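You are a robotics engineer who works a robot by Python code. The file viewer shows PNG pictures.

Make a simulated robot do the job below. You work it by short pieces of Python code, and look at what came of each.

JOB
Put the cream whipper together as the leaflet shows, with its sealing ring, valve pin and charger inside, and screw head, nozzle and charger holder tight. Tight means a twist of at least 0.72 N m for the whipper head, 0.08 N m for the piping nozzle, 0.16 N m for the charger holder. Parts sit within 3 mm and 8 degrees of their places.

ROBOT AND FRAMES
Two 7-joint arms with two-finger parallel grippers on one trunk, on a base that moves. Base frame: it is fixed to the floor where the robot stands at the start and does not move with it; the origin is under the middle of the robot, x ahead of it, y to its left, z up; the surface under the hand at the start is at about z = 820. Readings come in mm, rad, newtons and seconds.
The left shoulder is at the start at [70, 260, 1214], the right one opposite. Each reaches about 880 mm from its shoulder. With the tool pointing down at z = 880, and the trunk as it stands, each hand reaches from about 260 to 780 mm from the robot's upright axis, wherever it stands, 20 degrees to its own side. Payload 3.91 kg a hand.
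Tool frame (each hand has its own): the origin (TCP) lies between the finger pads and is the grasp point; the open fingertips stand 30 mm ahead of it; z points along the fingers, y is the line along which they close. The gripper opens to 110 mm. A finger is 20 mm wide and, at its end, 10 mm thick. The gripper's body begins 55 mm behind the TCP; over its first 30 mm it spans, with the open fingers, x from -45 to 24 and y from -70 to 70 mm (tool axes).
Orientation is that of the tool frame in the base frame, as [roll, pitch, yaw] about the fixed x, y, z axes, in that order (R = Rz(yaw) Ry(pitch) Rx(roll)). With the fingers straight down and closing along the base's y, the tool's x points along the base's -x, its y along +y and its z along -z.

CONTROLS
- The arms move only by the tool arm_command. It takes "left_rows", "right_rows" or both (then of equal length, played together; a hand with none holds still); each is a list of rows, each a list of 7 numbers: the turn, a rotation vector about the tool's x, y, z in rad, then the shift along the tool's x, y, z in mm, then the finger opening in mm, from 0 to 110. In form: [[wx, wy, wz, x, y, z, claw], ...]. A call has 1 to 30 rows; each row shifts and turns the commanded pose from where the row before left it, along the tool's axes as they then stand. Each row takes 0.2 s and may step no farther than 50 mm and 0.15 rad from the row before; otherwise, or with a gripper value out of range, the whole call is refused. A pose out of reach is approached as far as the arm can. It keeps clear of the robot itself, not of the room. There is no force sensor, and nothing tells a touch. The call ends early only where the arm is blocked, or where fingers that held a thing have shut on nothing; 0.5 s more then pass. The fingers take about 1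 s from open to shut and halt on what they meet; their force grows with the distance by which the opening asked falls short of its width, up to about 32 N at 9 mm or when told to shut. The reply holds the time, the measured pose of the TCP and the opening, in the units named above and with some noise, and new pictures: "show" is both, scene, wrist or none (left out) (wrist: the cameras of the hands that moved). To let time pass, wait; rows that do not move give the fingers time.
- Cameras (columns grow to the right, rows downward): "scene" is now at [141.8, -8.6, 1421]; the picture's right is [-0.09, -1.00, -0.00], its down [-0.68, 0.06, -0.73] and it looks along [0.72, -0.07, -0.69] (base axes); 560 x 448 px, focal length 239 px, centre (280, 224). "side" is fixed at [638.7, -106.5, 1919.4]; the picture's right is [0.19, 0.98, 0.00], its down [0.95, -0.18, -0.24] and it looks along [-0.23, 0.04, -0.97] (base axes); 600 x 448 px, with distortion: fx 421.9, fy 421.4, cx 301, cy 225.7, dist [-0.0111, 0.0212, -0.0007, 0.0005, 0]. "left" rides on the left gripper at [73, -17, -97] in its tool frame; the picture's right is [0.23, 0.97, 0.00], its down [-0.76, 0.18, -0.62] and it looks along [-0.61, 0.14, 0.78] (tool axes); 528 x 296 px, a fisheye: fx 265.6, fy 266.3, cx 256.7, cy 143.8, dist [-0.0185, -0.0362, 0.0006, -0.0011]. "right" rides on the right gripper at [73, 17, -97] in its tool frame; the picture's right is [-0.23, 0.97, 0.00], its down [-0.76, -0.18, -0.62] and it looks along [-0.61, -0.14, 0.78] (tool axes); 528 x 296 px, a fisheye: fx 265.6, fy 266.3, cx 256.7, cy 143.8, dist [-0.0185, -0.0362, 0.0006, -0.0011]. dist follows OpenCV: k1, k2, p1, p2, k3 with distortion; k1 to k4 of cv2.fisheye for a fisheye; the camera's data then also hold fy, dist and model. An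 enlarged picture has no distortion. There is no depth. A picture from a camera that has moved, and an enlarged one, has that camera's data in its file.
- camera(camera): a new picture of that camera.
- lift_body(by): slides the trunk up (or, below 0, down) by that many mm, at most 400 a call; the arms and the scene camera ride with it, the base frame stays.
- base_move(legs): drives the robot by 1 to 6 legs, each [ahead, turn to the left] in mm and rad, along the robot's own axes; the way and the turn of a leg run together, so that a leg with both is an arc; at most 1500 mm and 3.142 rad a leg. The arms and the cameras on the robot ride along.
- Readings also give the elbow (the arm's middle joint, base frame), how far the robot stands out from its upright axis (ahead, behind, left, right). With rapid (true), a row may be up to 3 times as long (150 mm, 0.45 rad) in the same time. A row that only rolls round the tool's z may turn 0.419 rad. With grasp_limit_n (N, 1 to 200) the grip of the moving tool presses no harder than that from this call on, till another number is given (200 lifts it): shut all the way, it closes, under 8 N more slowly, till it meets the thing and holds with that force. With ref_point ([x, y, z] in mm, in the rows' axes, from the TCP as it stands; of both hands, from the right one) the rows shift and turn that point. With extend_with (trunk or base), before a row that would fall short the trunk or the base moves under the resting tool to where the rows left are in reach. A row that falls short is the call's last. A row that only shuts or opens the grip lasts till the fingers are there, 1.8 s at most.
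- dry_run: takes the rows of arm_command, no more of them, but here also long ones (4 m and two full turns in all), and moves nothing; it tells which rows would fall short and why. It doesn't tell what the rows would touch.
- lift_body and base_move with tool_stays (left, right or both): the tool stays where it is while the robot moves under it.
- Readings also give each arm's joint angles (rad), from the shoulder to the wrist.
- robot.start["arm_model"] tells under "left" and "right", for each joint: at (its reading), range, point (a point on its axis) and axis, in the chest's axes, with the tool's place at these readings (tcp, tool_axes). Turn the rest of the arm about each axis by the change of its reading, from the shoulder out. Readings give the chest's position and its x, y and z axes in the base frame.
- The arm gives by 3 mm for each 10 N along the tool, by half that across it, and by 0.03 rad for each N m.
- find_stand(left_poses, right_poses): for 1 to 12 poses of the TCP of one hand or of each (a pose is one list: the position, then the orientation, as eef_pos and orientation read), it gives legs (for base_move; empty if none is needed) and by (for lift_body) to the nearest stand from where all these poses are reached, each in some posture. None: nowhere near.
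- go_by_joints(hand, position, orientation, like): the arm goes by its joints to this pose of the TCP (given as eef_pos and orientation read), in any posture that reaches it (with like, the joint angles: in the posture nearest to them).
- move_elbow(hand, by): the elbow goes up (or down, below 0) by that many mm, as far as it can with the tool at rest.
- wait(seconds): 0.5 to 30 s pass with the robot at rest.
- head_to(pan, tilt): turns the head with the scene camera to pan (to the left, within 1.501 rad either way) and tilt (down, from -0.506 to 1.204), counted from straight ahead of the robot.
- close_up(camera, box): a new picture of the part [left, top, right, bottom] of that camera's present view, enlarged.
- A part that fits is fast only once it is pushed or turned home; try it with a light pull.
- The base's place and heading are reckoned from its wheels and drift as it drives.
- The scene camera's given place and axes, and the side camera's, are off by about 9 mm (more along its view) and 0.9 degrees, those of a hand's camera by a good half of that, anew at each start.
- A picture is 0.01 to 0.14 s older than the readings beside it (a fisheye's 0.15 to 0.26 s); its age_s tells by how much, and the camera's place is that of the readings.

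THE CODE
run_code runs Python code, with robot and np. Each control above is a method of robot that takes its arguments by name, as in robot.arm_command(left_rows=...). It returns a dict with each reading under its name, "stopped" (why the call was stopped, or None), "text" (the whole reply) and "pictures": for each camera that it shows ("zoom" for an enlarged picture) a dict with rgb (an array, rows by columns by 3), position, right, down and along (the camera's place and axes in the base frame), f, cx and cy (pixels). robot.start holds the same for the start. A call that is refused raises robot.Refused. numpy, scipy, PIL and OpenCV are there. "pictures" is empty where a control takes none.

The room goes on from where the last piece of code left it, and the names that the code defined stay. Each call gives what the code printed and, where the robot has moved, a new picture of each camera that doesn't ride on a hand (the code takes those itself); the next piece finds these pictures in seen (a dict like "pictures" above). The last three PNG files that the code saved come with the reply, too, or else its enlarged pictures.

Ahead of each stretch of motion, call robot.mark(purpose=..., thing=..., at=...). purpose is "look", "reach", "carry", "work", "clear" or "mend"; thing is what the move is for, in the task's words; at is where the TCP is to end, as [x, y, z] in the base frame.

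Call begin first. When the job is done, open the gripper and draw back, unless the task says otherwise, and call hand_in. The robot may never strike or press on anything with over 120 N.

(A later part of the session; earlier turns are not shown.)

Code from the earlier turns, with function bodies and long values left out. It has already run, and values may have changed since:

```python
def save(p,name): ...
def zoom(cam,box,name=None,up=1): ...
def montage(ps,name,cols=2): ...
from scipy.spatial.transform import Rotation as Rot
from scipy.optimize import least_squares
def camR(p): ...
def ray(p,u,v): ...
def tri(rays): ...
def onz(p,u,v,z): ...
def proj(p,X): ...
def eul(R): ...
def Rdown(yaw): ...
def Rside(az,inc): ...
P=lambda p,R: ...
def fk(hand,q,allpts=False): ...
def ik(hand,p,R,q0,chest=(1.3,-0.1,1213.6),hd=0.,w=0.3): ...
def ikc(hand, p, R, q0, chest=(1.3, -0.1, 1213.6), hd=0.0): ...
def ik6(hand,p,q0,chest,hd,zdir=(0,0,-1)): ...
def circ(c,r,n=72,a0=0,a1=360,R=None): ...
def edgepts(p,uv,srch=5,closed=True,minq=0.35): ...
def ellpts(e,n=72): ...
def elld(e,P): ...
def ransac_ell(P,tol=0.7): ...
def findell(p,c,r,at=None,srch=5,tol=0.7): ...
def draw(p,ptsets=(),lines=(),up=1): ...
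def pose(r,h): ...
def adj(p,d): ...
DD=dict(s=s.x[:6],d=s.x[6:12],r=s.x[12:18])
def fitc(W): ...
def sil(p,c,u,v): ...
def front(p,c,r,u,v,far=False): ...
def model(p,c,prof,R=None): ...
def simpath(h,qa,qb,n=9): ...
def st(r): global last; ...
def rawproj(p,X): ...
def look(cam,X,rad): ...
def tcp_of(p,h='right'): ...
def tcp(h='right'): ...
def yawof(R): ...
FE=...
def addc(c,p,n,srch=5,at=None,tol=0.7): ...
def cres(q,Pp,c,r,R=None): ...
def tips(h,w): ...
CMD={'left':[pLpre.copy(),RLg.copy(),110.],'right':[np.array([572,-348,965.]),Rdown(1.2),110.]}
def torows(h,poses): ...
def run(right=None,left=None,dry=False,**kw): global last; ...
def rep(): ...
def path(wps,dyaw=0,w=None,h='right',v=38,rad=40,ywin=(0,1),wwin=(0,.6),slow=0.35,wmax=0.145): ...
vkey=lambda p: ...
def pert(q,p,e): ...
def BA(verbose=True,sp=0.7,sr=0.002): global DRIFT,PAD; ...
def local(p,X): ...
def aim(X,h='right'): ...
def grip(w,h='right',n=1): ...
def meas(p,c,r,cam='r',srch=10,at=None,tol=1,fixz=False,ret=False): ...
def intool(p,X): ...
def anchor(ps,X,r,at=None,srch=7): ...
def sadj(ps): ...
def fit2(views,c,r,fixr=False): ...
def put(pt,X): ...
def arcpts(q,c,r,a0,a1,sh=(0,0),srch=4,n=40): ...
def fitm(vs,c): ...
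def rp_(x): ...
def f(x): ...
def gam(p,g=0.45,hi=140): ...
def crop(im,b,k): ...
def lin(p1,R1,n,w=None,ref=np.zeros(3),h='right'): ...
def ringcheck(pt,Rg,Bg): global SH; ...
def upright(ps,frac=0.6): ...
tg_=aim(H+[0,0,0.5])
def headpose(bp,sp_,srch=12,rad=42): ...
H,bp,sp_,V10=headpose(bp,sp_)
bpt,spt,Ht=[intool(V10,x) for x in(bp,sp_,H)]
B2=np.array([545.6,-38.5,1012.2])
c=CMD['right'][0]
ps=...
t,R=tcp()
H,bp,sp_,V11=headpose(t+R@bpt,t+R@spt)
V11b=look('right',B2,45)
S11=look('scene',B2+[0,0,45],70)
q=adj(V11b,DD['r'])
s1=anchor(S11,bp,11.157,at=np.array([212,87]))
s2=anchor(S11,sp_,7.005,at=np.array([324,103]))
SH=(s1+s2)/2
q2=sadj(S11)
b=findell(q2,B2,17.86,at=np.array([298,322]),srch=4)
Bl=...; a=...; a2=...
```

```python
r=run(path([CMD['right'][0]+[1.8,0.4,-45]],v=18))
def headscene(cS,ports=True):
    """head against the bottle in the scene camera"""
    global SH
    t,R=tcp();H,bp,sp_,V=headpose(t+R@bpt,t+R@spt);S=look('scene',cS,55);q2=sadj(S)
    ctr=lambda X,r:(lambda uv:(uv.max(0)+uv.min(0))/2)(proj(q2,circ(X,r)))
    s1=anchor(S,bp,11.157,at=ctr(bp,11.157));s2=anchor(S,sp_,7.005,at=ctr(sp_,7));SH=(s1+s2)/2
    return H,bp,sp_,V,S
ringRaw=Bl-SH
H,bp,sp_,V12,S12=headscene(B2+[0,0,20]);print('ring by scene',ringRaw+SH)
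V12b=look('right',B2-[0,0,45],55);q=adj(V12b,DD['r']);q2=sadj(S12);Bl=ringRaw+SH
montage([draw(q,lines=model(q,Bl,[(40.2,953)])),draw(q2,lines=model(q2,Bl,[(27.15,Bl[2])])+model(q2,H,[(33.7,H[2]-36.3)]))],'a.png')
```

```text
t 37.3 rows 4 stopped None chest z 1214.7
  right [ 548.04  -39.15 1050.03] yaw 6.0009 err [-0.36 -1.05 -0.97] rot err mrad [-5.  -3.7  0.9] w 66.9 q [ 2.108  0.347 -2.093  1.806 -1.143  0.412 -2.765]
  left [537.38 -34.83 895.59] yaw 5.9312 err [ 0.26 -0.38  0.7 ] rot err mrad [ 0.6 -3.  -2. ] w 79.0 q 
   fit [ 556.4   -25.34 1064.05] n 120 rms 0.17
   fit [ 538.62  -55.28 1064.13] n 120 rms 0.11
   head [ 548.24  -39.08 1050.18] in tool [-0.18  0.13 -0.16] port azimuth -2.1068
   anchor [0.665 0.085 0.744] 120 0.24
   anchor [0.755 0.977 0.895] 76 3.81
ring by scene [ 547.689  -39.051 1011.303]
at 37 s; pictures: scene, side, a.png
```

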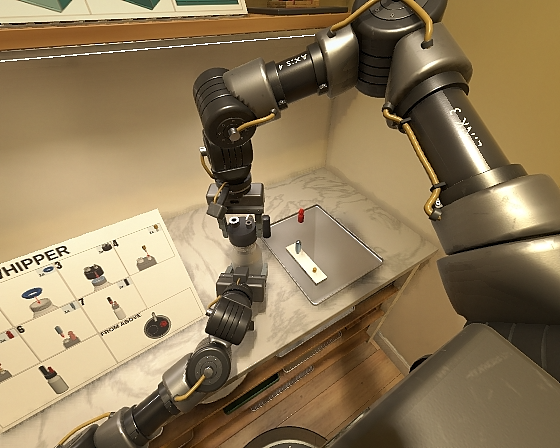

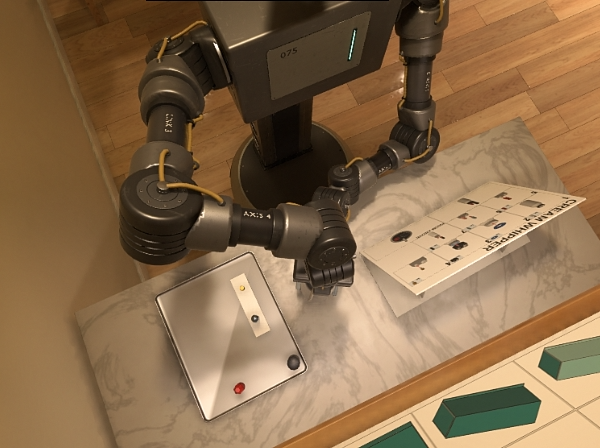

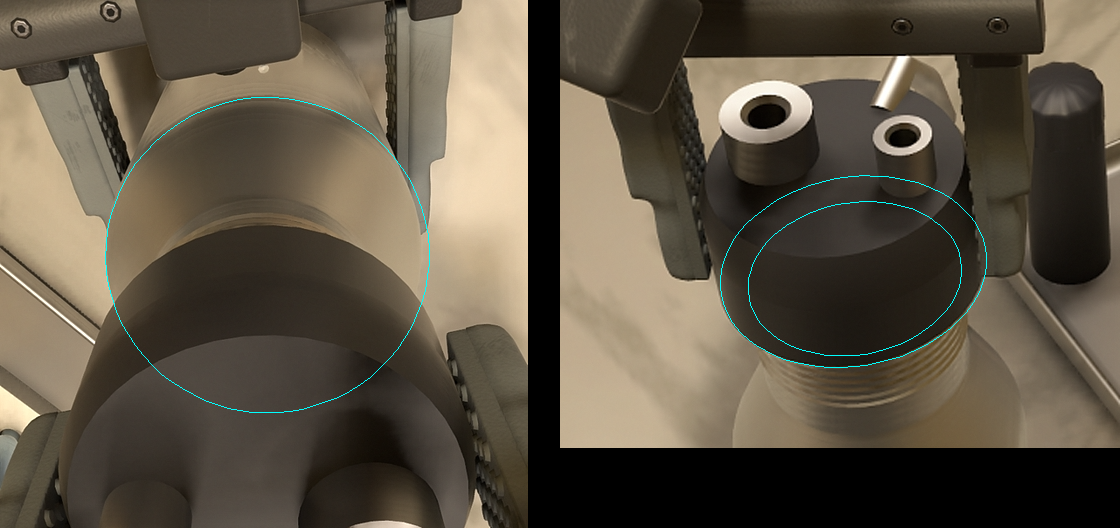

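```python
SH=np.array([0.665,0.085,0.744])
c,Rc,_=CMD['right']
r=run([(c+[-0.7,0,-dz],Rc,0.) for dz in(1,3.5,6,8.5,11,13.5)])
def scene_port(X,rr,S=None,srch=6):
    """place of a port in the scene camera's own frame (depth taken from X)"""
    S=S or look('scene',X-[0,0,15],55);q=adj(S,DD['s']);best=None
    for d in([0,0,0],[0,1.2,0],[0,-1.2,0],[0,0,1.7],[0,0,-1.7]):
        try: Pp=findell(q,X-SH+d,rr,srch=srch-2)
        except Exception: continue
        dd=X-q['position'];dd/=np.linalg.norm(dd)
        s=least_squares(lambda x:np.r_[cres(q,Pp,X-x,rr),10*x@dd],SH);sc=np.sqrt(np.mean(s.fun**2))+(120-len(Pp))/200
        if best is None or sc<best[0]: best=(sc,s.x)
    print('   scene shift',best[1].round(2),'q',round(best[0],2));return best[1],S
def headnow():
    global SH
    t,R=tcp();H,bp,sp_,V=headpose(t+R@bpt,t+R@spt);SH,S=scene_port(bp,11.157);print('   head in scene frame',(H-SH).round(2),'ring',ringRaw.round(2));return H,bp,sp_,V,S
H,bp,sp_,V,S=headnow();montage([V,S],'a.png')
```

```text
t 39.0 rows 6 stopped None chest z 1214.6
  right [ 546.96  -39.04 1037.14] yaw 5.9993 err [-0.74 -0.94 -0.36] rot err mrad [-3.8 -4.6 -0.7] w 66.9 q [ 2.082  0.347 -2.098  1.815 -1.133  0.382 -2.756]
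  left [538.91 -35.23 894.88] yaw 5.9306 err [ 1.79 -0.78 -0.01] rot err mrad [-2.  -5.  -2.6] w 79.0 q 
   fit [ 556.08  -25.47 1050.63] n 119 rms 0.27
   fit [ 538.07  -55.46 1050.95] n 120 rms 0.17
   head [ 547.81  -39.24 1036.88] in tool [-0.87  0.05  0.27] port azimuth -2.1116
   scene shift [ 1.01 -0.16  1.12] q 0.16
   head in scene frame [ 546.81  -39.08 1035.76] ring [ 546.98  -39.58 1010.48]
at 39 s; pictures: scene, side, a.png
```

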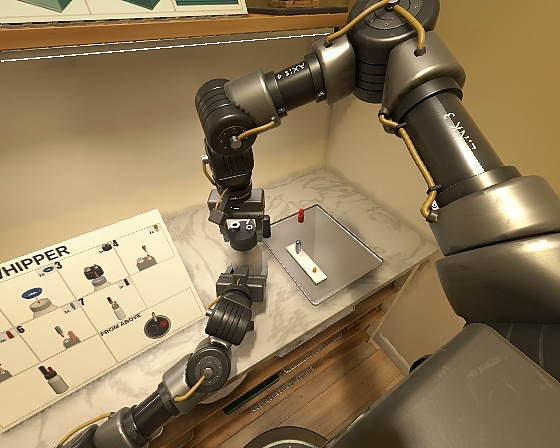

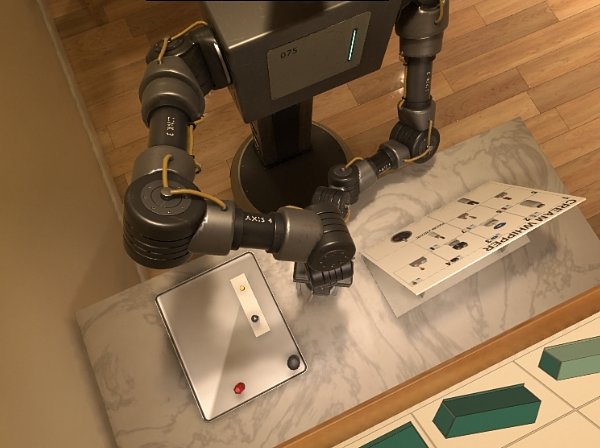

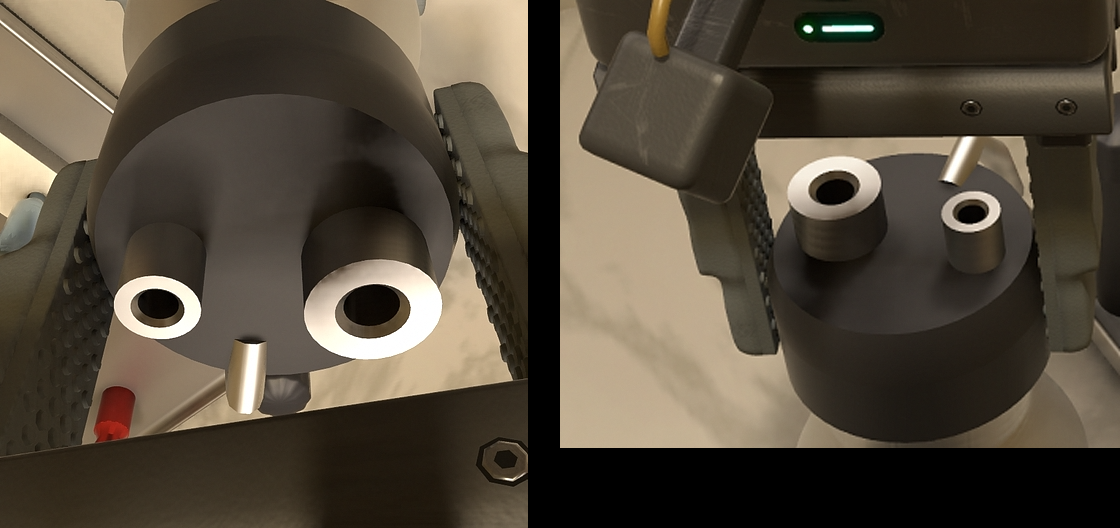

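```python
c,Rc,_=CMD['right']
r=run([(c+[-0.7,0,-dz],Rc,0.) for dz in(2,4,6)])
H,bp,sp_,V,S=headnow();montage([V,look('scene',B2,70)],'a.png')
```

```text
t 39.9 rows 3 stopped None chest z 1214.0
  right [ 545.94  -38.64 1037.2 ] yaw 6.0009 err [-1.06 -0.54  5.7 ] rot err mrad [-4.9 -7.8  0.9] w 66.9 q [ 2.08   0.347 -2.098  1.815 -1.133  0.377 -2.754]
  left [538.15 -34.13 893.94] yaw 5.9306 err [ 1.03  0.32 -0.95] rot err mrad [-2.  -7.2 -2.6] w 79.0 q 
   fit [ 554.6   -24.94 1051.  ] n 120 rms 0.17
   fit [ 536.75  -54.91 1051.15] n 120 rms 0.1
   head [ 546.41  -38.69 1037.17] in tool [-0.47  0.08  0.03] port azimuth -2.108
   scene shift [0.91 0.42 1.  ] q 0.14
   head in scene frame [ 545.5   -39.11 1036.17] ring [ 546.98  -39.58 1010.48]
at 40 s; pictures: scene, side, a.png
```

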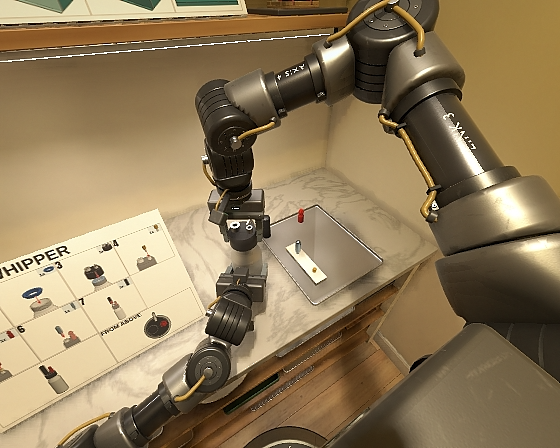

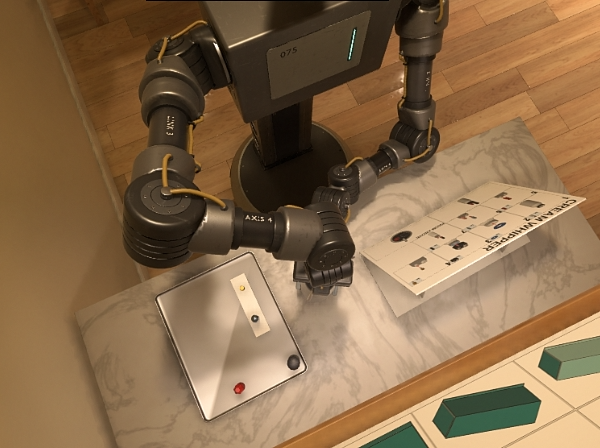

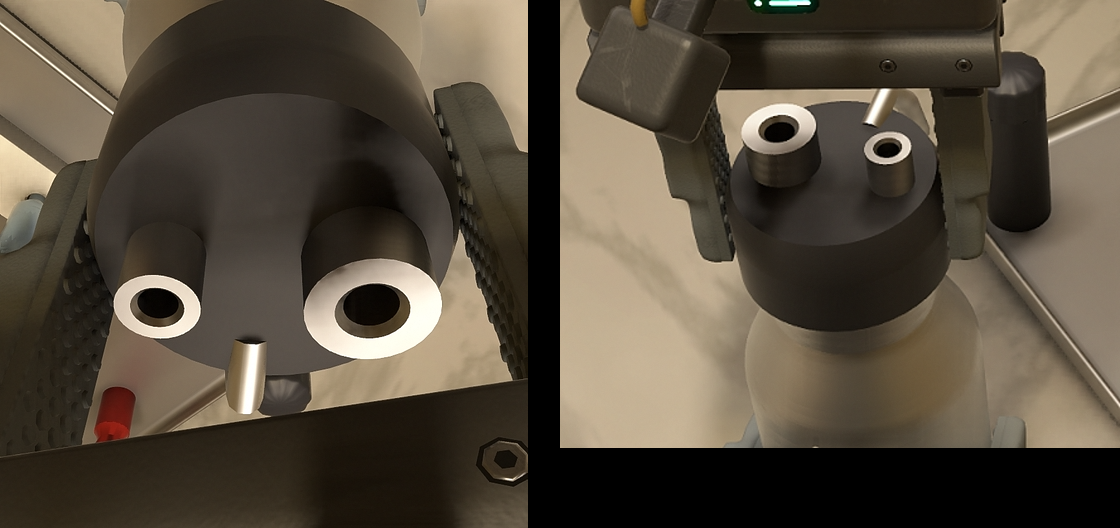

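```python
def roll(ang,step=0.28,start=None,w=None):
    c,Rc,w0=start or CMD['right'];n=int(np.ceil(abs(ang)/step-1e-9))
    return [(c,Rc@Rot.from_euler('z',ang*k/n).as_matrix(),float(w0 if w is None else w)) for k in range(1,n+1)]
robot.mark(purpose='work',thing='whipper head',at=[546,-39,1033])
c,Rc,_=CMD['right'];s0=(c+[0,0,2.2],Rc@Rot.from_euler('z',0.12).as_matrix(),0.)
r=run([s0]+roll(2.7,start=s0),grasp_limit_n=18)
H,bp,sp_,V,S=headnow();montage([V,look('scene',B2,70)],'a.png')
```

```text
t 42.6 rows 11 stopped None chest z 1213.0
  right [ 547.8   -37.61 1035.84] yaw 3.1874 err [0.8  0.49 2.14] rot err mrad [0.6 5.8 7.4] w 67.3 q [ 2.037  0.37  -2.019  1.799 -1.21   0.367  0.031]
  left [537.42 -35.72 894.04] yaw 5.9294 err [ 0.3  -1.27 -0.85] rot err mrad [-0.1 -3.3 -3.8] w 79.0 q 
   fit [ 544.36  -53.32 1049.91] n 105 rms 0.24
   fit [ 551.3   -19.19 1049.67] n 99 rms 0.3
   head [ 547.55  -37.66 1035.9 ] in tool [-0.26  0.04 -0.07] port azimuth 1.3701
   scene shift [1.59 1.29 1.58] q 0.42
   head in scene frame [ 545.96  -38.95 1034.32] ring [ 546.98  -39.58 1010.48]
at 43 s; pictures: scene, side, a.png
```

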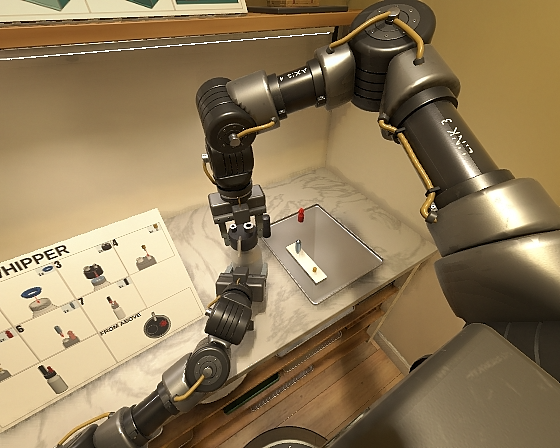

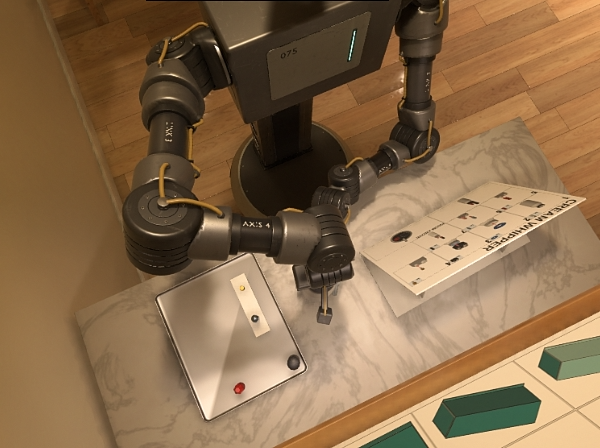

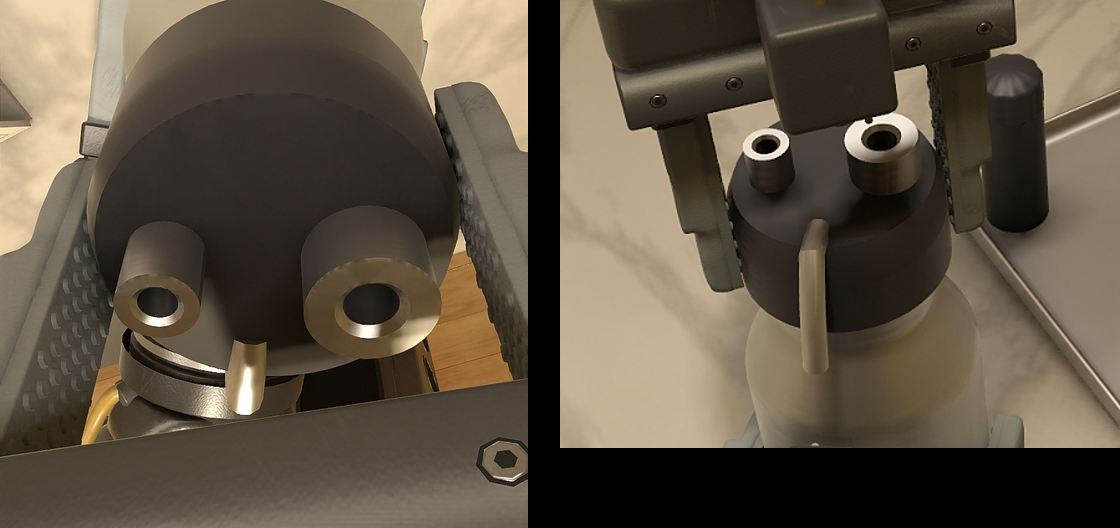

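```python
c,Rc,_=CMD['right'];s0=(c+[0,0,-1.2],Rc@Rot.from_euler('z',0.14).as_matrix(),0.)
r=run([s0]+roll(2.62,start=s0))
H,bp,sp_,V,S=headnow();montage([V,look('scene',B2,70)],'a.png')
```

```text
t 45.2 rows 11 stopped None chest z 1214.1
  right [ 546.56  -38.01 1034.05] yaw 0.4173 err [-0.44  0.09  1.55] rot err mrad [-1.9 -3.8 -2.7] w 67.3 q [ 2.019  0.375 -2.     1.806 -1.227  0.344  2.803]
  left [537.5  -35.46 895.37] yaw 5.9274 err [ 0.37 -1.01  0.48] rot err mrad [ 0.2 -6.2 -5.8] w 79.0 q 
   fit [ 544.22  -22.   1047.89] n 109 rms 0.18
   fit [ 550.04  -56.42 1047.85] n 99 rms 0.18
   head [ 546.89  -37.8  1033.97] in tool [-0.39  0.07  0.08] port azimuth -1.4032
   scene shift [1.29 1.18 1.34] q 0.29
   head in scene frame [ 545.6   -38.97 1032.63] ring [ 546.98  -39.58 1010.48]
at 45 s; pictures: scene, side, a.png
```

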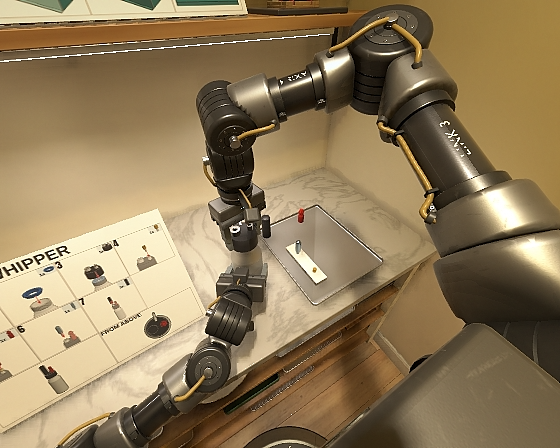

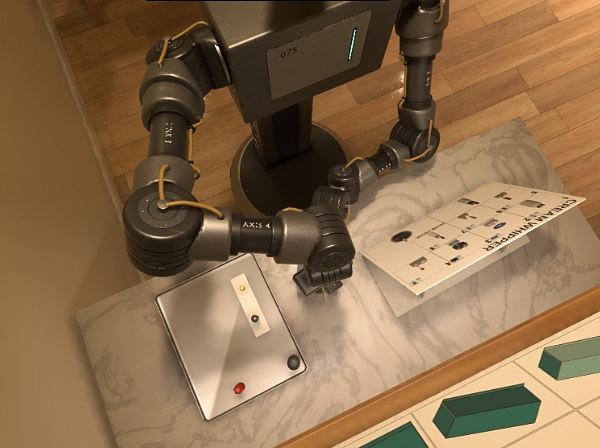

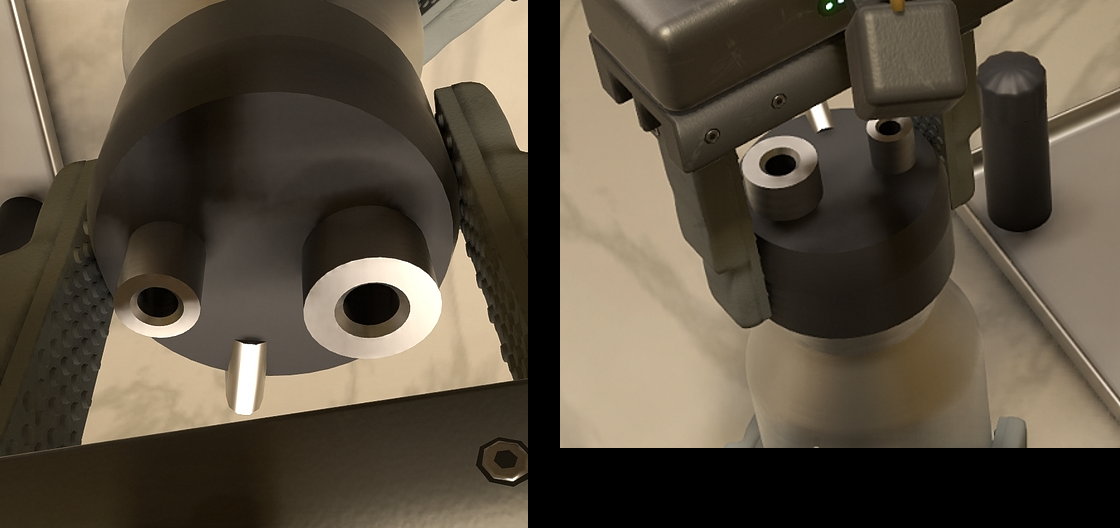

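```python
Rz=lambda a:Rot.from_euler('z',a).as_matrix()
c,Rc,_=CMD['right']
ps=[(c,Rc,104.),(c+[0,0,15],Rc@Rz(-0.145),104.),(c+[0,0,31],Rc@Rz(-0.29),104.)]
ps+=roll(-5.0,step=0.417,start=ps[-1])
ps+=[(c+[0,0,15],Rc@Rz(-5.435),84.),(c+[0,0,2],Rc@Rz(-5.58),80.)]
r=run(ps)
H,bp,sp_,V=headpose(bp,sp_);montage([V,look('scene',B2,70)],'a.png')
```

```text
t 49.7 rows 17 stopped None chest z 1214.0
  right [ 547.18  -39.07 1034.63] yaw 6.0042 err [ 0.18 -0.97  0.13] rot err mrad [-1.2  0.2  4.2] w 82.1 q [ 2.159  0.302 -2.251  1.834 -0.965  0.422 -2.716]
  left [537.07 -34.46 894.99] yaw 5.932 err [-0.05 -0.01  0.1 ] rot err mrad [ 1.4 -4.1 -1.2] w 79.0 q 
   fit [ 543.93  -23.15 1048.29] n 105 rms 0.15
   fit [ 549.55  -57.55 1048.45] n 120 rms 0.11
   head [ 546.51  -38.94 1034.46] in tool [ 0.68 -0.06  0.17] port azimuth -1.4088
at 50 s; pictures: scene, side, a.png
```

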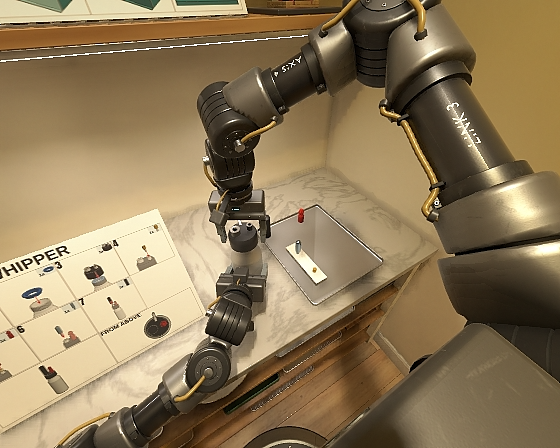

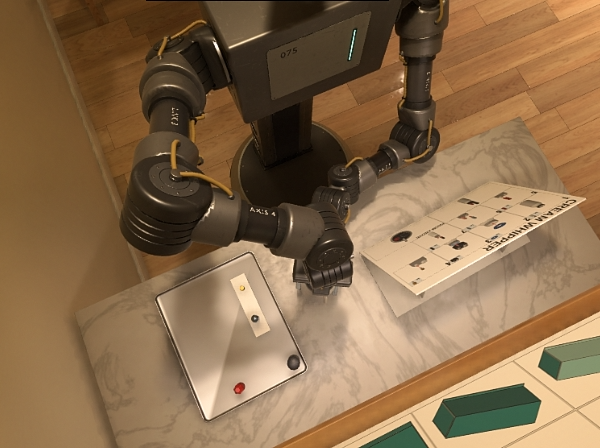

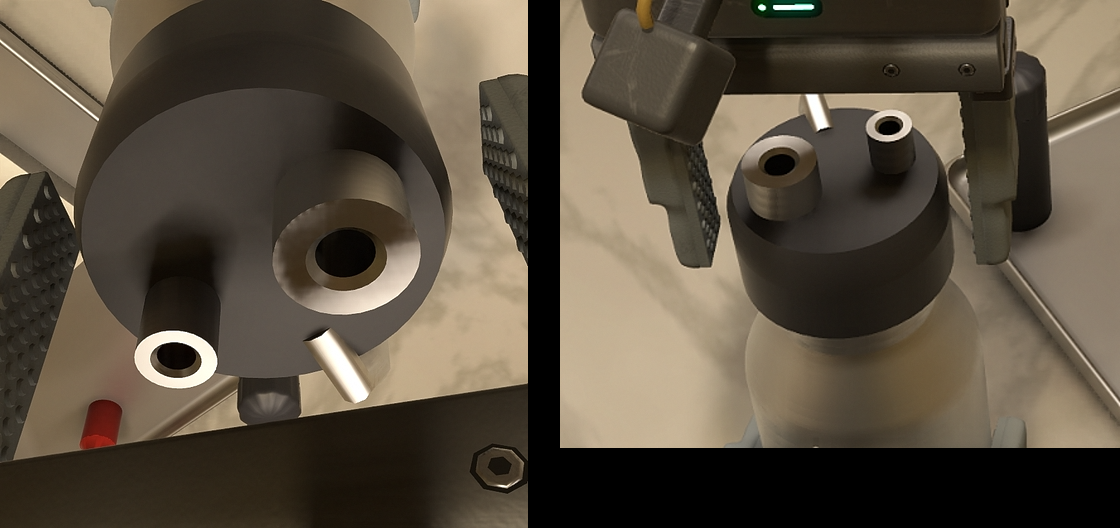

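```python
c,Rc,_=CMD['right'];c=c+[-0.6,0.15,0]
r=run([(c,Rc,74.),(c,Rc,0.)])
H,bp,sp_,V=headpose(bp,sp_);bpt,spt,Ht=[intool(V,x) for x in(bp,sp_,H)]
def yawerr(h='right'): return float(Rot.from_matrix(tcp(h)[1]@CMD[h][1].T).as_rotvec()[2])
for k in range(7):
    c,Rc,_=CMD['right'];s0=(c+[0,0,-(1.2 if k==0 else 0.42)],Rc@Rz(0.14),0.)
    r=run([s0]+roll(0.64,step=0.22,start=s0))
    if r['stopped'] or yawerr()>0.013 or yawerr('left')<-0.013: break
t,R=tcp();V=look('right',t,42);q=adj(V,DD['r'])
montage([draw(q,lines=[proj(q,circ(t+R@bpt,11.157)),proj(q,circ(t+R@spt,7))]),look('scene',B2,70)],'a.png')
```

```text
t 50.7 rows 2 stopped None chest z 1214.0
  right [ 546.58  -37.87 1036.7 ] yaw 6.0025 err [0.18 0.08 2.2 ] rot err mrad [-0.1  1.6  2.5] w 67.5 q [ 2.159  0.3   -2.25   1.831 -0.967  0.426 -2.716]
  left [537.08 -34.43 894.99] yaw 5.9323 err [-0.05  0.02  0.09] rot err mrad [ 1.5 -4.  -0.9] w 79.0 q 
   fit [ 543.56  -21.83 1049.89] n 106 rms 0.16
   fit [ 549.31  -56.29 1049.88] n 120 rms 0.08
   head [ 546.2   -37.65 1035.99] in tool [0.43 0.11 0.71] port azimuth -1.4056
t 51.9 rows 4 stopped None chest z 1214.0
  right [ 546.11  -38.24 1034.59] yaw 5.2257 err [-0.29 -0.29  1.29] rot err mrad [0.8 2.7 5.7] w 67.7 q [ 2.105  0.337 -2.15   1.822 -1.073  0.394 -1.969]
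  left [537.04 -34.45 894.93] yaw 5.9304 err [-0.08 -0.    0.04] rot err mrad [ 1.5 -3.6 -2.8] w 79.0 q 
t 53.2 rows 4 stopped None chest z 1213.5
  right [ 547.13  -38.49 1034.51] yaw 4.4444 err [ 0.73 -0.54  1.63] rot err mrad [0.1 0.5 4.4] w 67.7 q [ 2.066  0.356 -2.079  1.815 -1.148  0.374 -1.204]
  left [537.05 -34.3  895.04] yaw 5.9306 err [-0.07  0.15  0.15] rot err mrad [ 0.8 -3.5 -2.6] w 79.0 q 
t 54.5 rows 4 stopped None chest z 1213.4
  right [ 545.67  -38.29 1035.03] yaw 3.6591 err [-0.73 -0.34  2.57] rot err mrad [-0.2 -1.  -0.9] w 67.7 q [ 2.025  0.375 -2.005  1.81  -1.22   0.347 -0.436]
  left [537.03 -34.44 894.98] yaw 5.9304 err [-0.09  0.01  0.09] rot err mrad [ 1.4 -4.  -2.7] w 79.0 q 
t 55.7 rows 4 stopped None chest z 1213.8
  right [ 545.41  -38.04 1033.89] yaw 2.8851 err [-0.99 -0.09  1.85] rot err mrad [0.9 0.9 5.1] w 67.7 q [ 2.011  0.377 -1.984  1.806 -1.241  0.339  0.337]
  left [537.63 -34.5  896.23] yaw 5.9295 err [ 0.51 -0.05  1.33] rot err mrad [-0.6 -3.1 -3.7] w 79.0 q 
t 56.9 rows 4 stopped None chest z 1214.1
  right [ 545.64  -37.72 1033.41] yaw 2.1035 err [-0.76  0.23  1.79] rot err mrad [ 1.9 -1.   3.5] w 67.7 q [ 2.004  0.38  -1.974  1.805 -1.25   0.335  1.115]
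  left [537.64 -34.64 896.28] yaw 5.9295 err [ 0.51 -0.19  1.38] rot err mrad [ 1.1 -3.  -3.6] w 79.0 q 
t 58.1 rows 4 stopped None chest z 1214.0
  right [ 545.9   -37.97 1032.13] yaw 1.3214 err [-0.5  -0.02  0.93] rot err mrad [ 2.9 -1.1  1.4] w 67.7 q [ 2.012  0.377 -1.991  1.806 -1.234  0.339  1.897]
  left [537.48 -34.67 896.27] yaw 5.9294 err [ 0.36 -0.22  1.38] rot err mrad [ 1.6 -4.8 -3.8] w 79.0 q 
t 59.3 rows 4 stopped None chest z 1213.1
  right [ 545.97  -36.63 1032.25] yaw 0.5459 err [-0.43  1.32  1.47] rot err mrad [-0.3 -0.8  5.9] w 67.7 q [ 2.012  0.377 -1.988  1.803 -1.239  0.34   2.672]
  left [537.51 -34.52 896.2 ] yaw 5.9294 err [ 0.39 -0.07  1.31] rot err mrad [-0.2 -3.8 -3.8] w 79.0 q
at 59 s; pictures: scene, side, a.png
```

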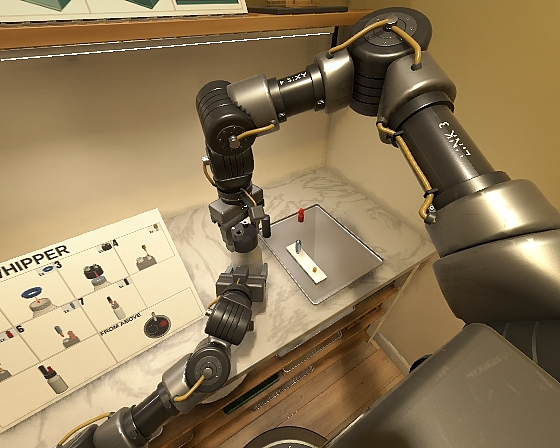

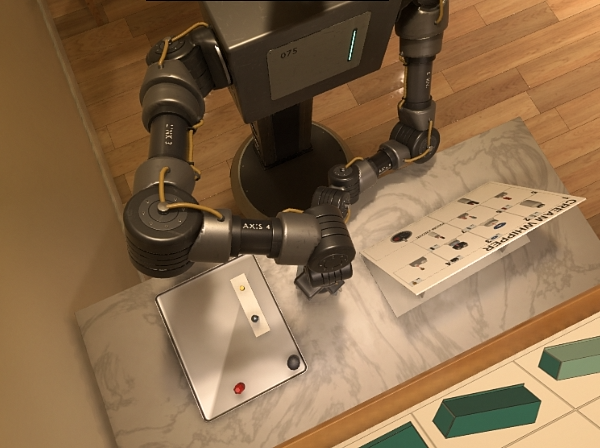

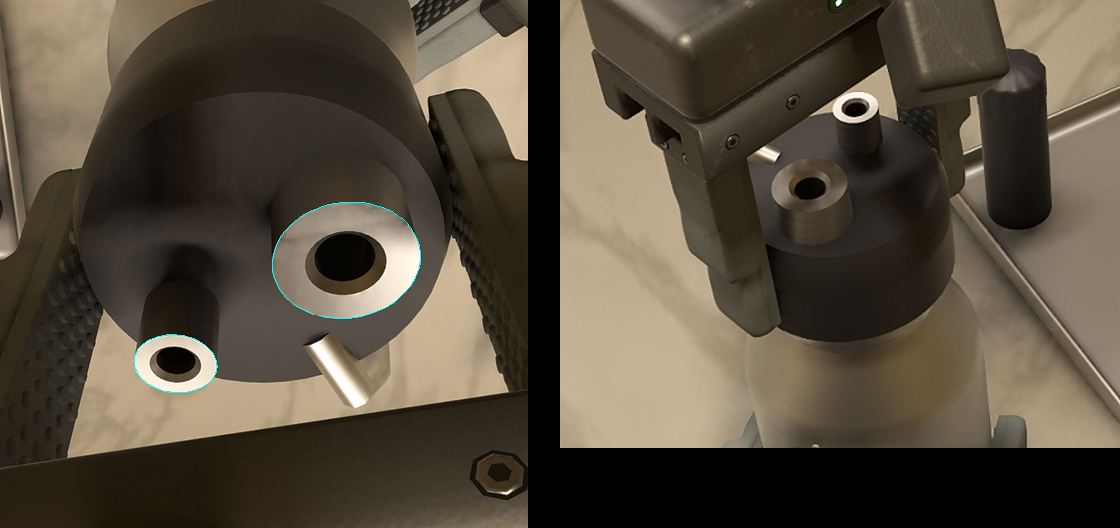

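```python
H,bp,sp_,V,S=headnow()
c,Rc,_=CMD['right']
ps=[(c,Rc,104.),(c+[0,0,15],Rc@Rz(-0.145),104.),(c+[0,0,31],Rc@Rz(-0.29),104.)]
ps+=roll(-3.6,step=0.417,start=ps[-1])
ps+=[(c+[0,0,18],Rc@Rz(-4.035),84.),(c+[0,0,2],Rc@Rz(-4.18),80.)]
r=run(ps)
H,bp,sp_,V=headpose(bp,sp_);montage([V,look('scene',B2,70)],'a.png')
```

```text
fit [ 532.11  -28.07 1045.48] n 120 rms 0.14
   fit [ 561.4   -47.16 1045.41] n 120 rms 0.13
   head [ 545.55  -36.83 1031.55] in tool [0.46 0.05 0.7 ] port azimuth -0.5776
   scene shift [0.86 2.11 0.82] q 0.27
   head in scene frame [ 544.69  -38.94 1030.73] ring [ 546.98  -39.58 1010.48]
t 63.1 rows 14 stopped None chest z 1213.6
  right [ 545.99  -39.01 1032.18] yaw 4.7222 err [-0.41 -1.06 -0.6 ] rot err mrad [-4.2 -1.8  2.2] w 83.3 q [ 2.126  0.319 -2.19   1.829 -1.033  0.401 -1.452]
  left [537.29 -35.73 895.03] yaw 5.9319 err [ 0.17 -1.28  0.13] rot err mrad [-0.1 -3.2 -1.3] w 79.0 q 
   fit [ 532.42  -29.59 1045.67] n 94 rms 0.41
   fit [ 561.53  -48.57 1045.87] n 65 rms 0.33
   head [ 545.78  -38.3  1031.86] in tool [ 0.71 -0.21  0.32] port azimuth -0.5779
at 63 s; pictures: scene, side, a.png
```

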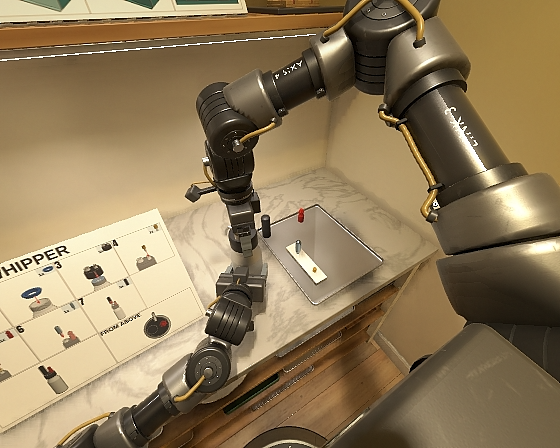

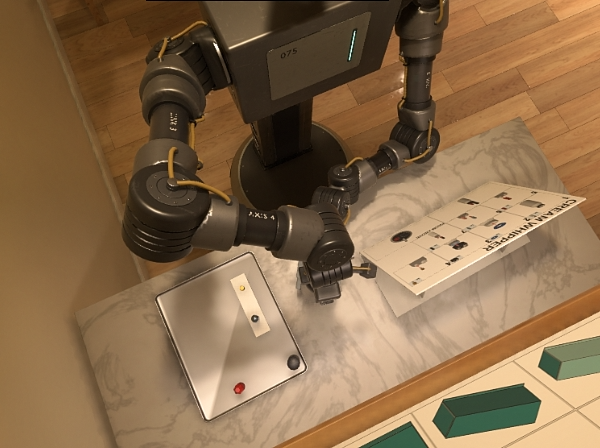

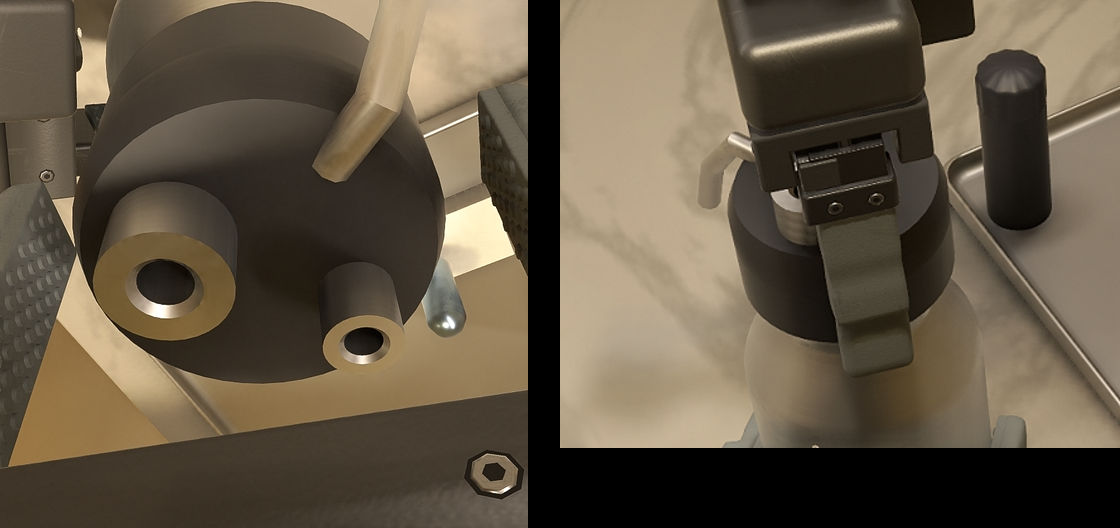

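```python
c,Rc,_=CMD['right'];c=c+[-0.2,0.5,0]
r=run([(c,Rc,74.),(c,Rc,0.)])
H,bp,sp_,V=headpose(bp,sp_);bpt,spt,Ht=[intool(V,x) for x in(bp,sp_,H)]
for k in range(5):
    c,Rc,_=CMD['right'];s0=(c+[0,0,-(1.6 if k==0 else 0.42)],Rc@Rz(0.14),0.)
    r=run([s0]+roll(0.66,step=0.22,start=s0))
    if r['stopped'] or yawerr()>0.012 or yawerr('left')<-0.010: break
t,R=tcp();V=look('right',t,42);q=adj(V,DD['r'])
montage([draw(q,lines=[proj(q,circ(t+R@bpt,11.157)),proj(q,circ(t+R@spt,7))]),look('scene',B2,70)],'a.png')
```

```text
t 64.1 rows 2 stopped None chest z 1213.6
  right [ 546.61  -37.9  1033.39] yaw 4.7257 err [ 0.41 -0.45  0.61] rot err mrad [-6.7 -0.3  5.7] w 67.4 q [ 2.126  0.318 -2.19   1.826 -1.033  0.405 -1.454]
  left [537.22 -35.73 895.08] yaw 5.9319 err [ 0.1  -1.28  0.19] rot err mrad [ 0.2 -2.1 -1.2] w 79.0 q 
   fit [ 533.39  -29.68 1046.32] n 96 rms 0.22
   fit [ 562.52  -48.61 1046.53] n 61 rms 0.29
   head [ 546.75  -38.37 1032.52] in tool [-0.46  0.14  0.87] port azimuth -0.5763
t 65.5 rows 4 stopped None chest z 1213.1
  right [ 545.08  -37.54 1032.39] yaw 3.9176 err [-1.12 -0.09  1.21] rot err mrad [-1.  -0.8 -2.4] w 67.2 q [ 2.066  0.353 -2.084  1.817 -1.141  0.368 -0.674]
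  left [536.67 -35.7  893.67] yaw 5.9304 err [-0.45 -1.25 -1.22] rot err mrad [-0.1 -2.7 -2.7] w 79.0 q 
t 66.9 rows 4 stopped None chest z 1214.0
  right [ 547.29  -37.75 1032.06] yaw 3.1197 err [ 1.09 -0.3   1.3 ] rot err mrad [ 0.6  0.7 -0.3] w 67.2 q [ 2.018  0.374 -2.005  1.805 -1.222  0.344  0.099]
  left [537.95 -35.06 893.51] yaw 5.9287 err [ 0.83 -0.61 -1.39] rot err mrad [-1.7 -1.8 -4.5] w 79.0 q 
t 68.1 rows 4 stopped None chest z 1213.9
  right [ 545.82  -38.11 1031.68] yaw 2.3226 err [-0.38 -0.66  1.34] rot err mrad [-0.3 -0.   2.6] w 67.2 q [ 2.011  0.375 -1.991  1.806 -1.234  0.337  0.899]
  left [537.74 -34.5  894.69] yaw 5.9302 err [ 0.62 -0.05 -0.2 ] rot err mrad [-1.4 -3.5 -3. ] w 79.0 q 
t 69.3 rows 4 stopped None chest z 1212.3
  right [ 545.71  -37.43 1031.93] yaw 1.519 err [-0.49  0.02  2.01] rot err mrad [-2.8 -1.6 -1. ] w 67.2 q [ 2.016  0.372 -1.998  1.803 -1.23   0.344  1.702]
  left [537.89 -34.32 894.74] yaw 5.9304 err [ 0.77  0.13 -0.16] rot err mrad [-3.2 -1.8 -2.8] w 79.0 q 
t 70.6 rows 4 stopped None chest z 1214.0
  right [ 545.35  -38.19 1031.05] yaw 0.7199 err [-0.85 -0.74  1.55] rot err mrad [ 0.2 -0.7 -0.1] w 67.2 q [ 2.     0.379 -1.977  1.803 -1.248  0.333  2.496]
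  left [537.2  -35.41 894.92] yaw 5.9296 err [ 0.08 -0.96  0.03] rot err mrad [ 0.3 -0.7 -3.6] w 79.0 q
at 71 s; pictures: scene, side, a.png
```

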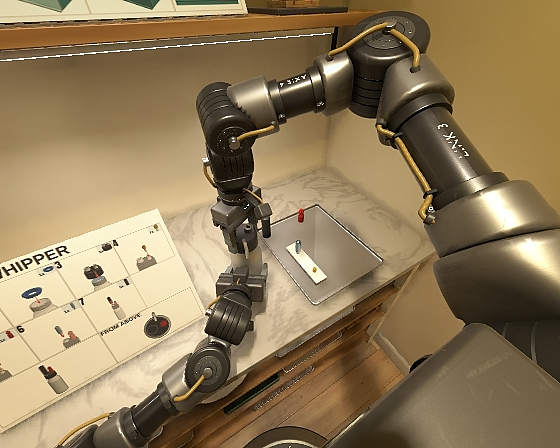

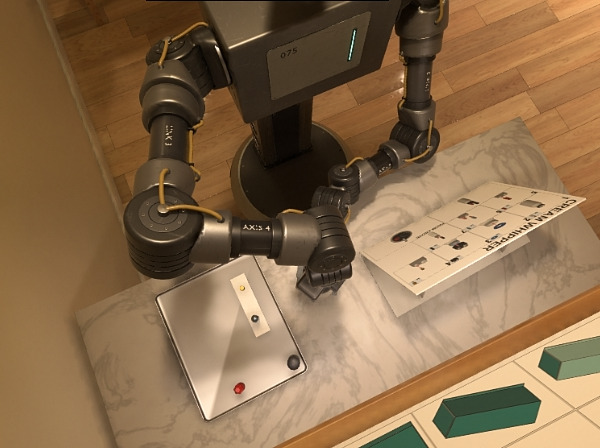

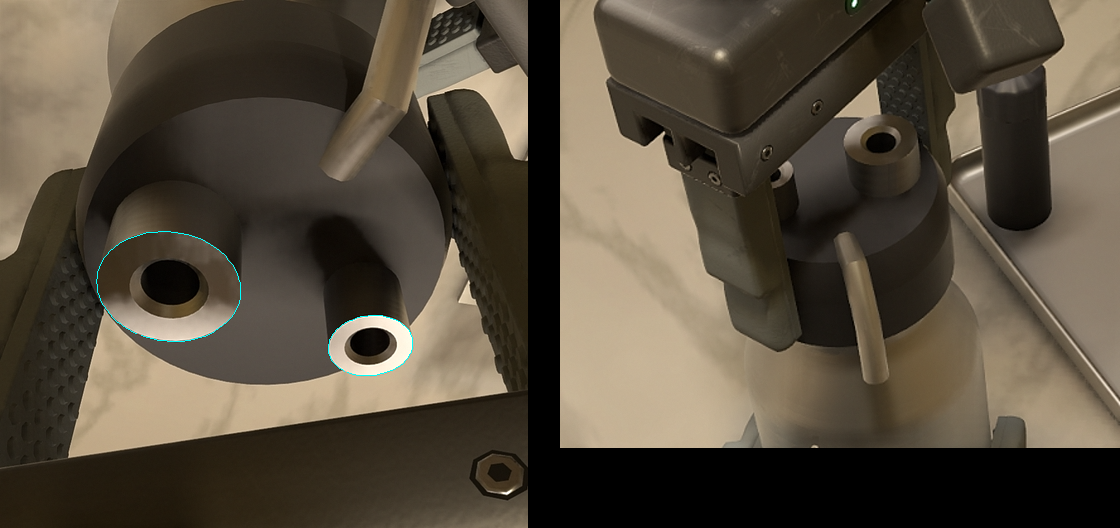

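```python
H,bp,sp_,V,S=headnow()
c,Rc,_=CMD['right']
ps=[(c,Rc,104.),(c+[0,0,15],Rc@Rz(-0.145),104.),(c+[0,0,31],Rc@Rz(-0.29),104.)]
ps+=roll(-4.7,step=0.417,start=ps[-1])
ps+=[(c+[0,0,16],Rc@Rz(-5.135),84.),(c+[0,0,1.5],Rc@Rz(-5.28),80.)]
r=run(ps)
H,bp,sp_,V=headpose(bp,sp_);SH,S=scene_port(bp,11.157);print(H-SH);montage([V,look('scene',B2,70)],'a.png')
```

```text
fit [ 547.68  -53.54 1043.96] n 87 rms 0.3
   fit [ 543.48  -18.85 1043.68] n 120 rms 0.11
   head [ 545.75  -37.62 1029.93] in tool [-0.67  0.17  1.12] port azimuth 1.6913
   scene shift [0.95 0.76 0.94] q 0.41
   head in scene frame [ 544.8   -38.38 1028.99] ring [ 546.98  -39.58 1010.48]
t 75.0 rows 17 stopped None chest z 1213.0
  right [ 546.22  -37.83 1031.65] yaw 6.0013 err [ 0.02 -0.38  0.65] rot err mrad [ 1.1 -1.3  1.3] w 84.4 q [ 2.175  0.286 -2.288  1.84  -0.922  0.426 -2.698]
  left [537.34 -35.55 894.88] yaw 5.9313 err [ 0.22 -1.1  -0.01] rot err mrad [ 1.7 -0.6 -1.9] w 79.0 q 
   fit [ 548.46  -54.15 1043.97] n 120 rms 0.14
   fit [ 544.32  -19.68 1043.67] n 89 rms 0.2
   head [ 546.56  -38.34 1029.93] in tool [-0.47 -0.4   1.72] port azimuth 1.6904
   scene shift [1.34 0.6  1.37] q 0.15
[ 545.228  -38.935 1028.563]
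at 75 s; pictures: scene, side, a.png
```

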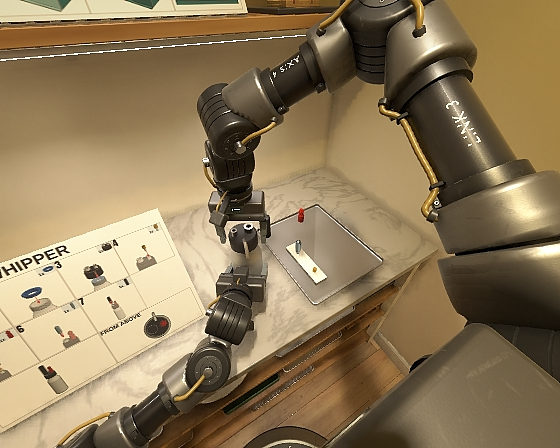

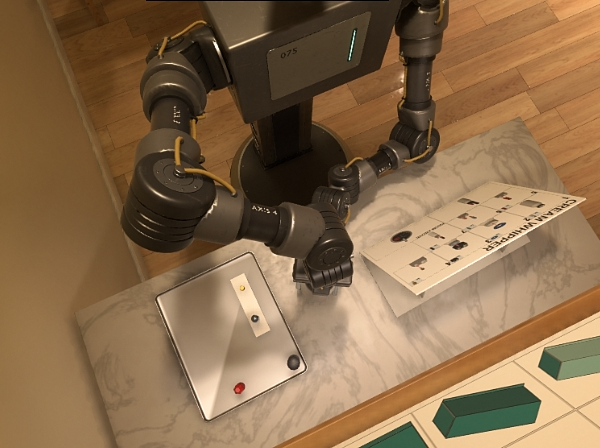

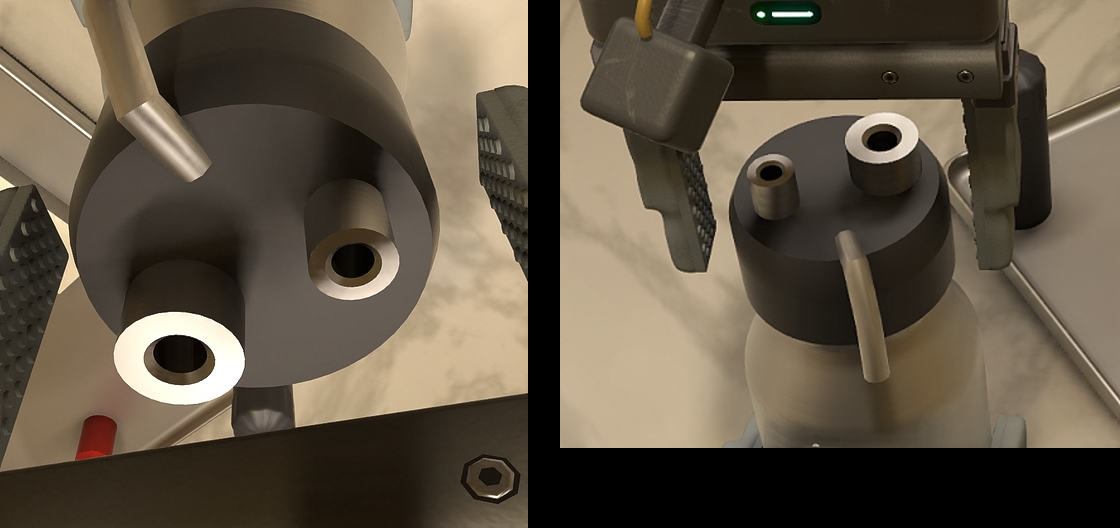

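```python
c,Rc,_=CMD['right'];c=c+[0.2,-0.3,-0.5]
r=run([(c,Rc,74.),(c,Rc,0.)])
H,bp,sp_,V=headpose(bp,sp_);bpt,spt,Ht=[intool(V,x) for x in(bp,sp_,H)]
for k in range(7):
    c,Rc,_=CMD['right'];s0=(c+[0,0,-(1.3 if k==0 else 0.38)],Rc@Rz(0.14),0.)
    r=run([s0]+roll(0.64,step=0.22,start=s0))
    if r['stopped'] or yawerr()>0.012 or yawerr('left')<-0.010: break
t,R=tcp();V=look('right',t,42);q=adj(V,DD['r'])
montage([draw(q,lines=[proj(q,circ(t+R@bpt,11.157)),proj(q,circ(t+R@spt,7))]),look('scene',B2,70)],'a.png')
```

```text
t 76.1 rows 2 stopped None chest z 1213.0
  right [ 546.33  -38.14 1031.22] yaw 6.0017 err [-0.07 -0.39  0.72] rot err mrad [ 0.8 -2.3  1.7] w 67.6 q [ 2.175  0.286 -2.288  1.841 -0.923  0.424 -2.698]
  left [537.21 -35.52 894.95] yaw 5.9314 err [ 0.09 -1.07  0.06] rot err mrad [ 1.  -2.  -1.8] w 79.0 q 
   fit [ 548.1   -53.71 1044.12] n 120 rms 0.13
   fit [ 544.04  -19.23 1043.8 ] n 88 rms 0.21
   head [ 546.24  -37.89 1030.07] in tool [0.16 0.21 1.15] port azimuth 1.6879
t 77.3 rows 4 stopped None chest z 1212.6
  right [ 545.58  -36.9  1030.07] yaw 5.2225 err [-0.82  0.85  0.87] rot err mrad [-3.3 -1.5  2.5] w 67.6 q [ 2.103  0.333 -2.155  1.824 -1.068  0.389 -1.963]
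  left [537.3  -35.54 894.9 ] yaw 5.9296 err [ 0.18 -1.09  0.01] rot err mrad [ 1.5 -0.7 -3.6] w 79.0 q 
t 78.5 rows 4 stopped None chest z 1212.6
  right [ 546.37  -37.47 1029.76] yaw 4.4451 err [-0.03  0.28  0.94] rot err mrad [-3.7  0.5  5.1] w 67.6 q [ 2.049  0.36  -2.059  1.813 -1.168  0.36  -1.21 ]
  left [537.29 -35.57 894.93] yaw 5.9293 err [ 0.17 -1.12  0.04] rot err mrad [ 1.3 -1.  -3.9] w 79.0 q 
t 79.7 rows 4 stopped None chest z 1212.6
  right [ 545.35  -38.11 1029.56] yaw 3.6666 err [-1.05 -0.36  1.12] rot err mrad [-1.1  1.9  6.6] w 67.6 q [ 2.005  0.377 -1.986  1.803 -1.241  0.337 -0.45 ]
  left [537.3  -35.54 894.89] yaw 5.9296 err [ 0.18 -1.09 -0.  ] rot err mrad [ 1.4 -0.7 -3.6] w 78.5 q 
t 80.9 rows 4 stopped None chest z 1213.5
  right [ 545.13  -37.99 1028.59] yaw 2.8845 err [-1.27 -0.24  0.53] rot err mrad [-1.   1.9  4.5] w 67.6 q [ 1.991  0.382 -1.967  1.801 -1.257  0.328  0.328]
  left [537.28 -35.57 894.85] yaw 5.9293 err [ 0.16 -1.12 -0.05] rot err mrad [ 1.4 -1.1 -3.8] w 78.5 q 
t 82.2 rows 4 stopped None chest z 1213.1
  right [ 545.96  -37.09 1029.37] yaw 2.1184 err [-0.44  0.66  1.69] rot err mrad [ 4.7  1.2 18.4] w 67.6 q [ 1.993  0.382 -1.969  1.803 -1.253  0.328  1.096]
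  left [537.49 -35.9  894.84] yaw 5.9175 err [ 0.37 -1.45 -0.05] rot err mrad [ -0.4  -0.7 -15.7] w 78.5 q
at 82 s; pictures: scene, side, a.png
```

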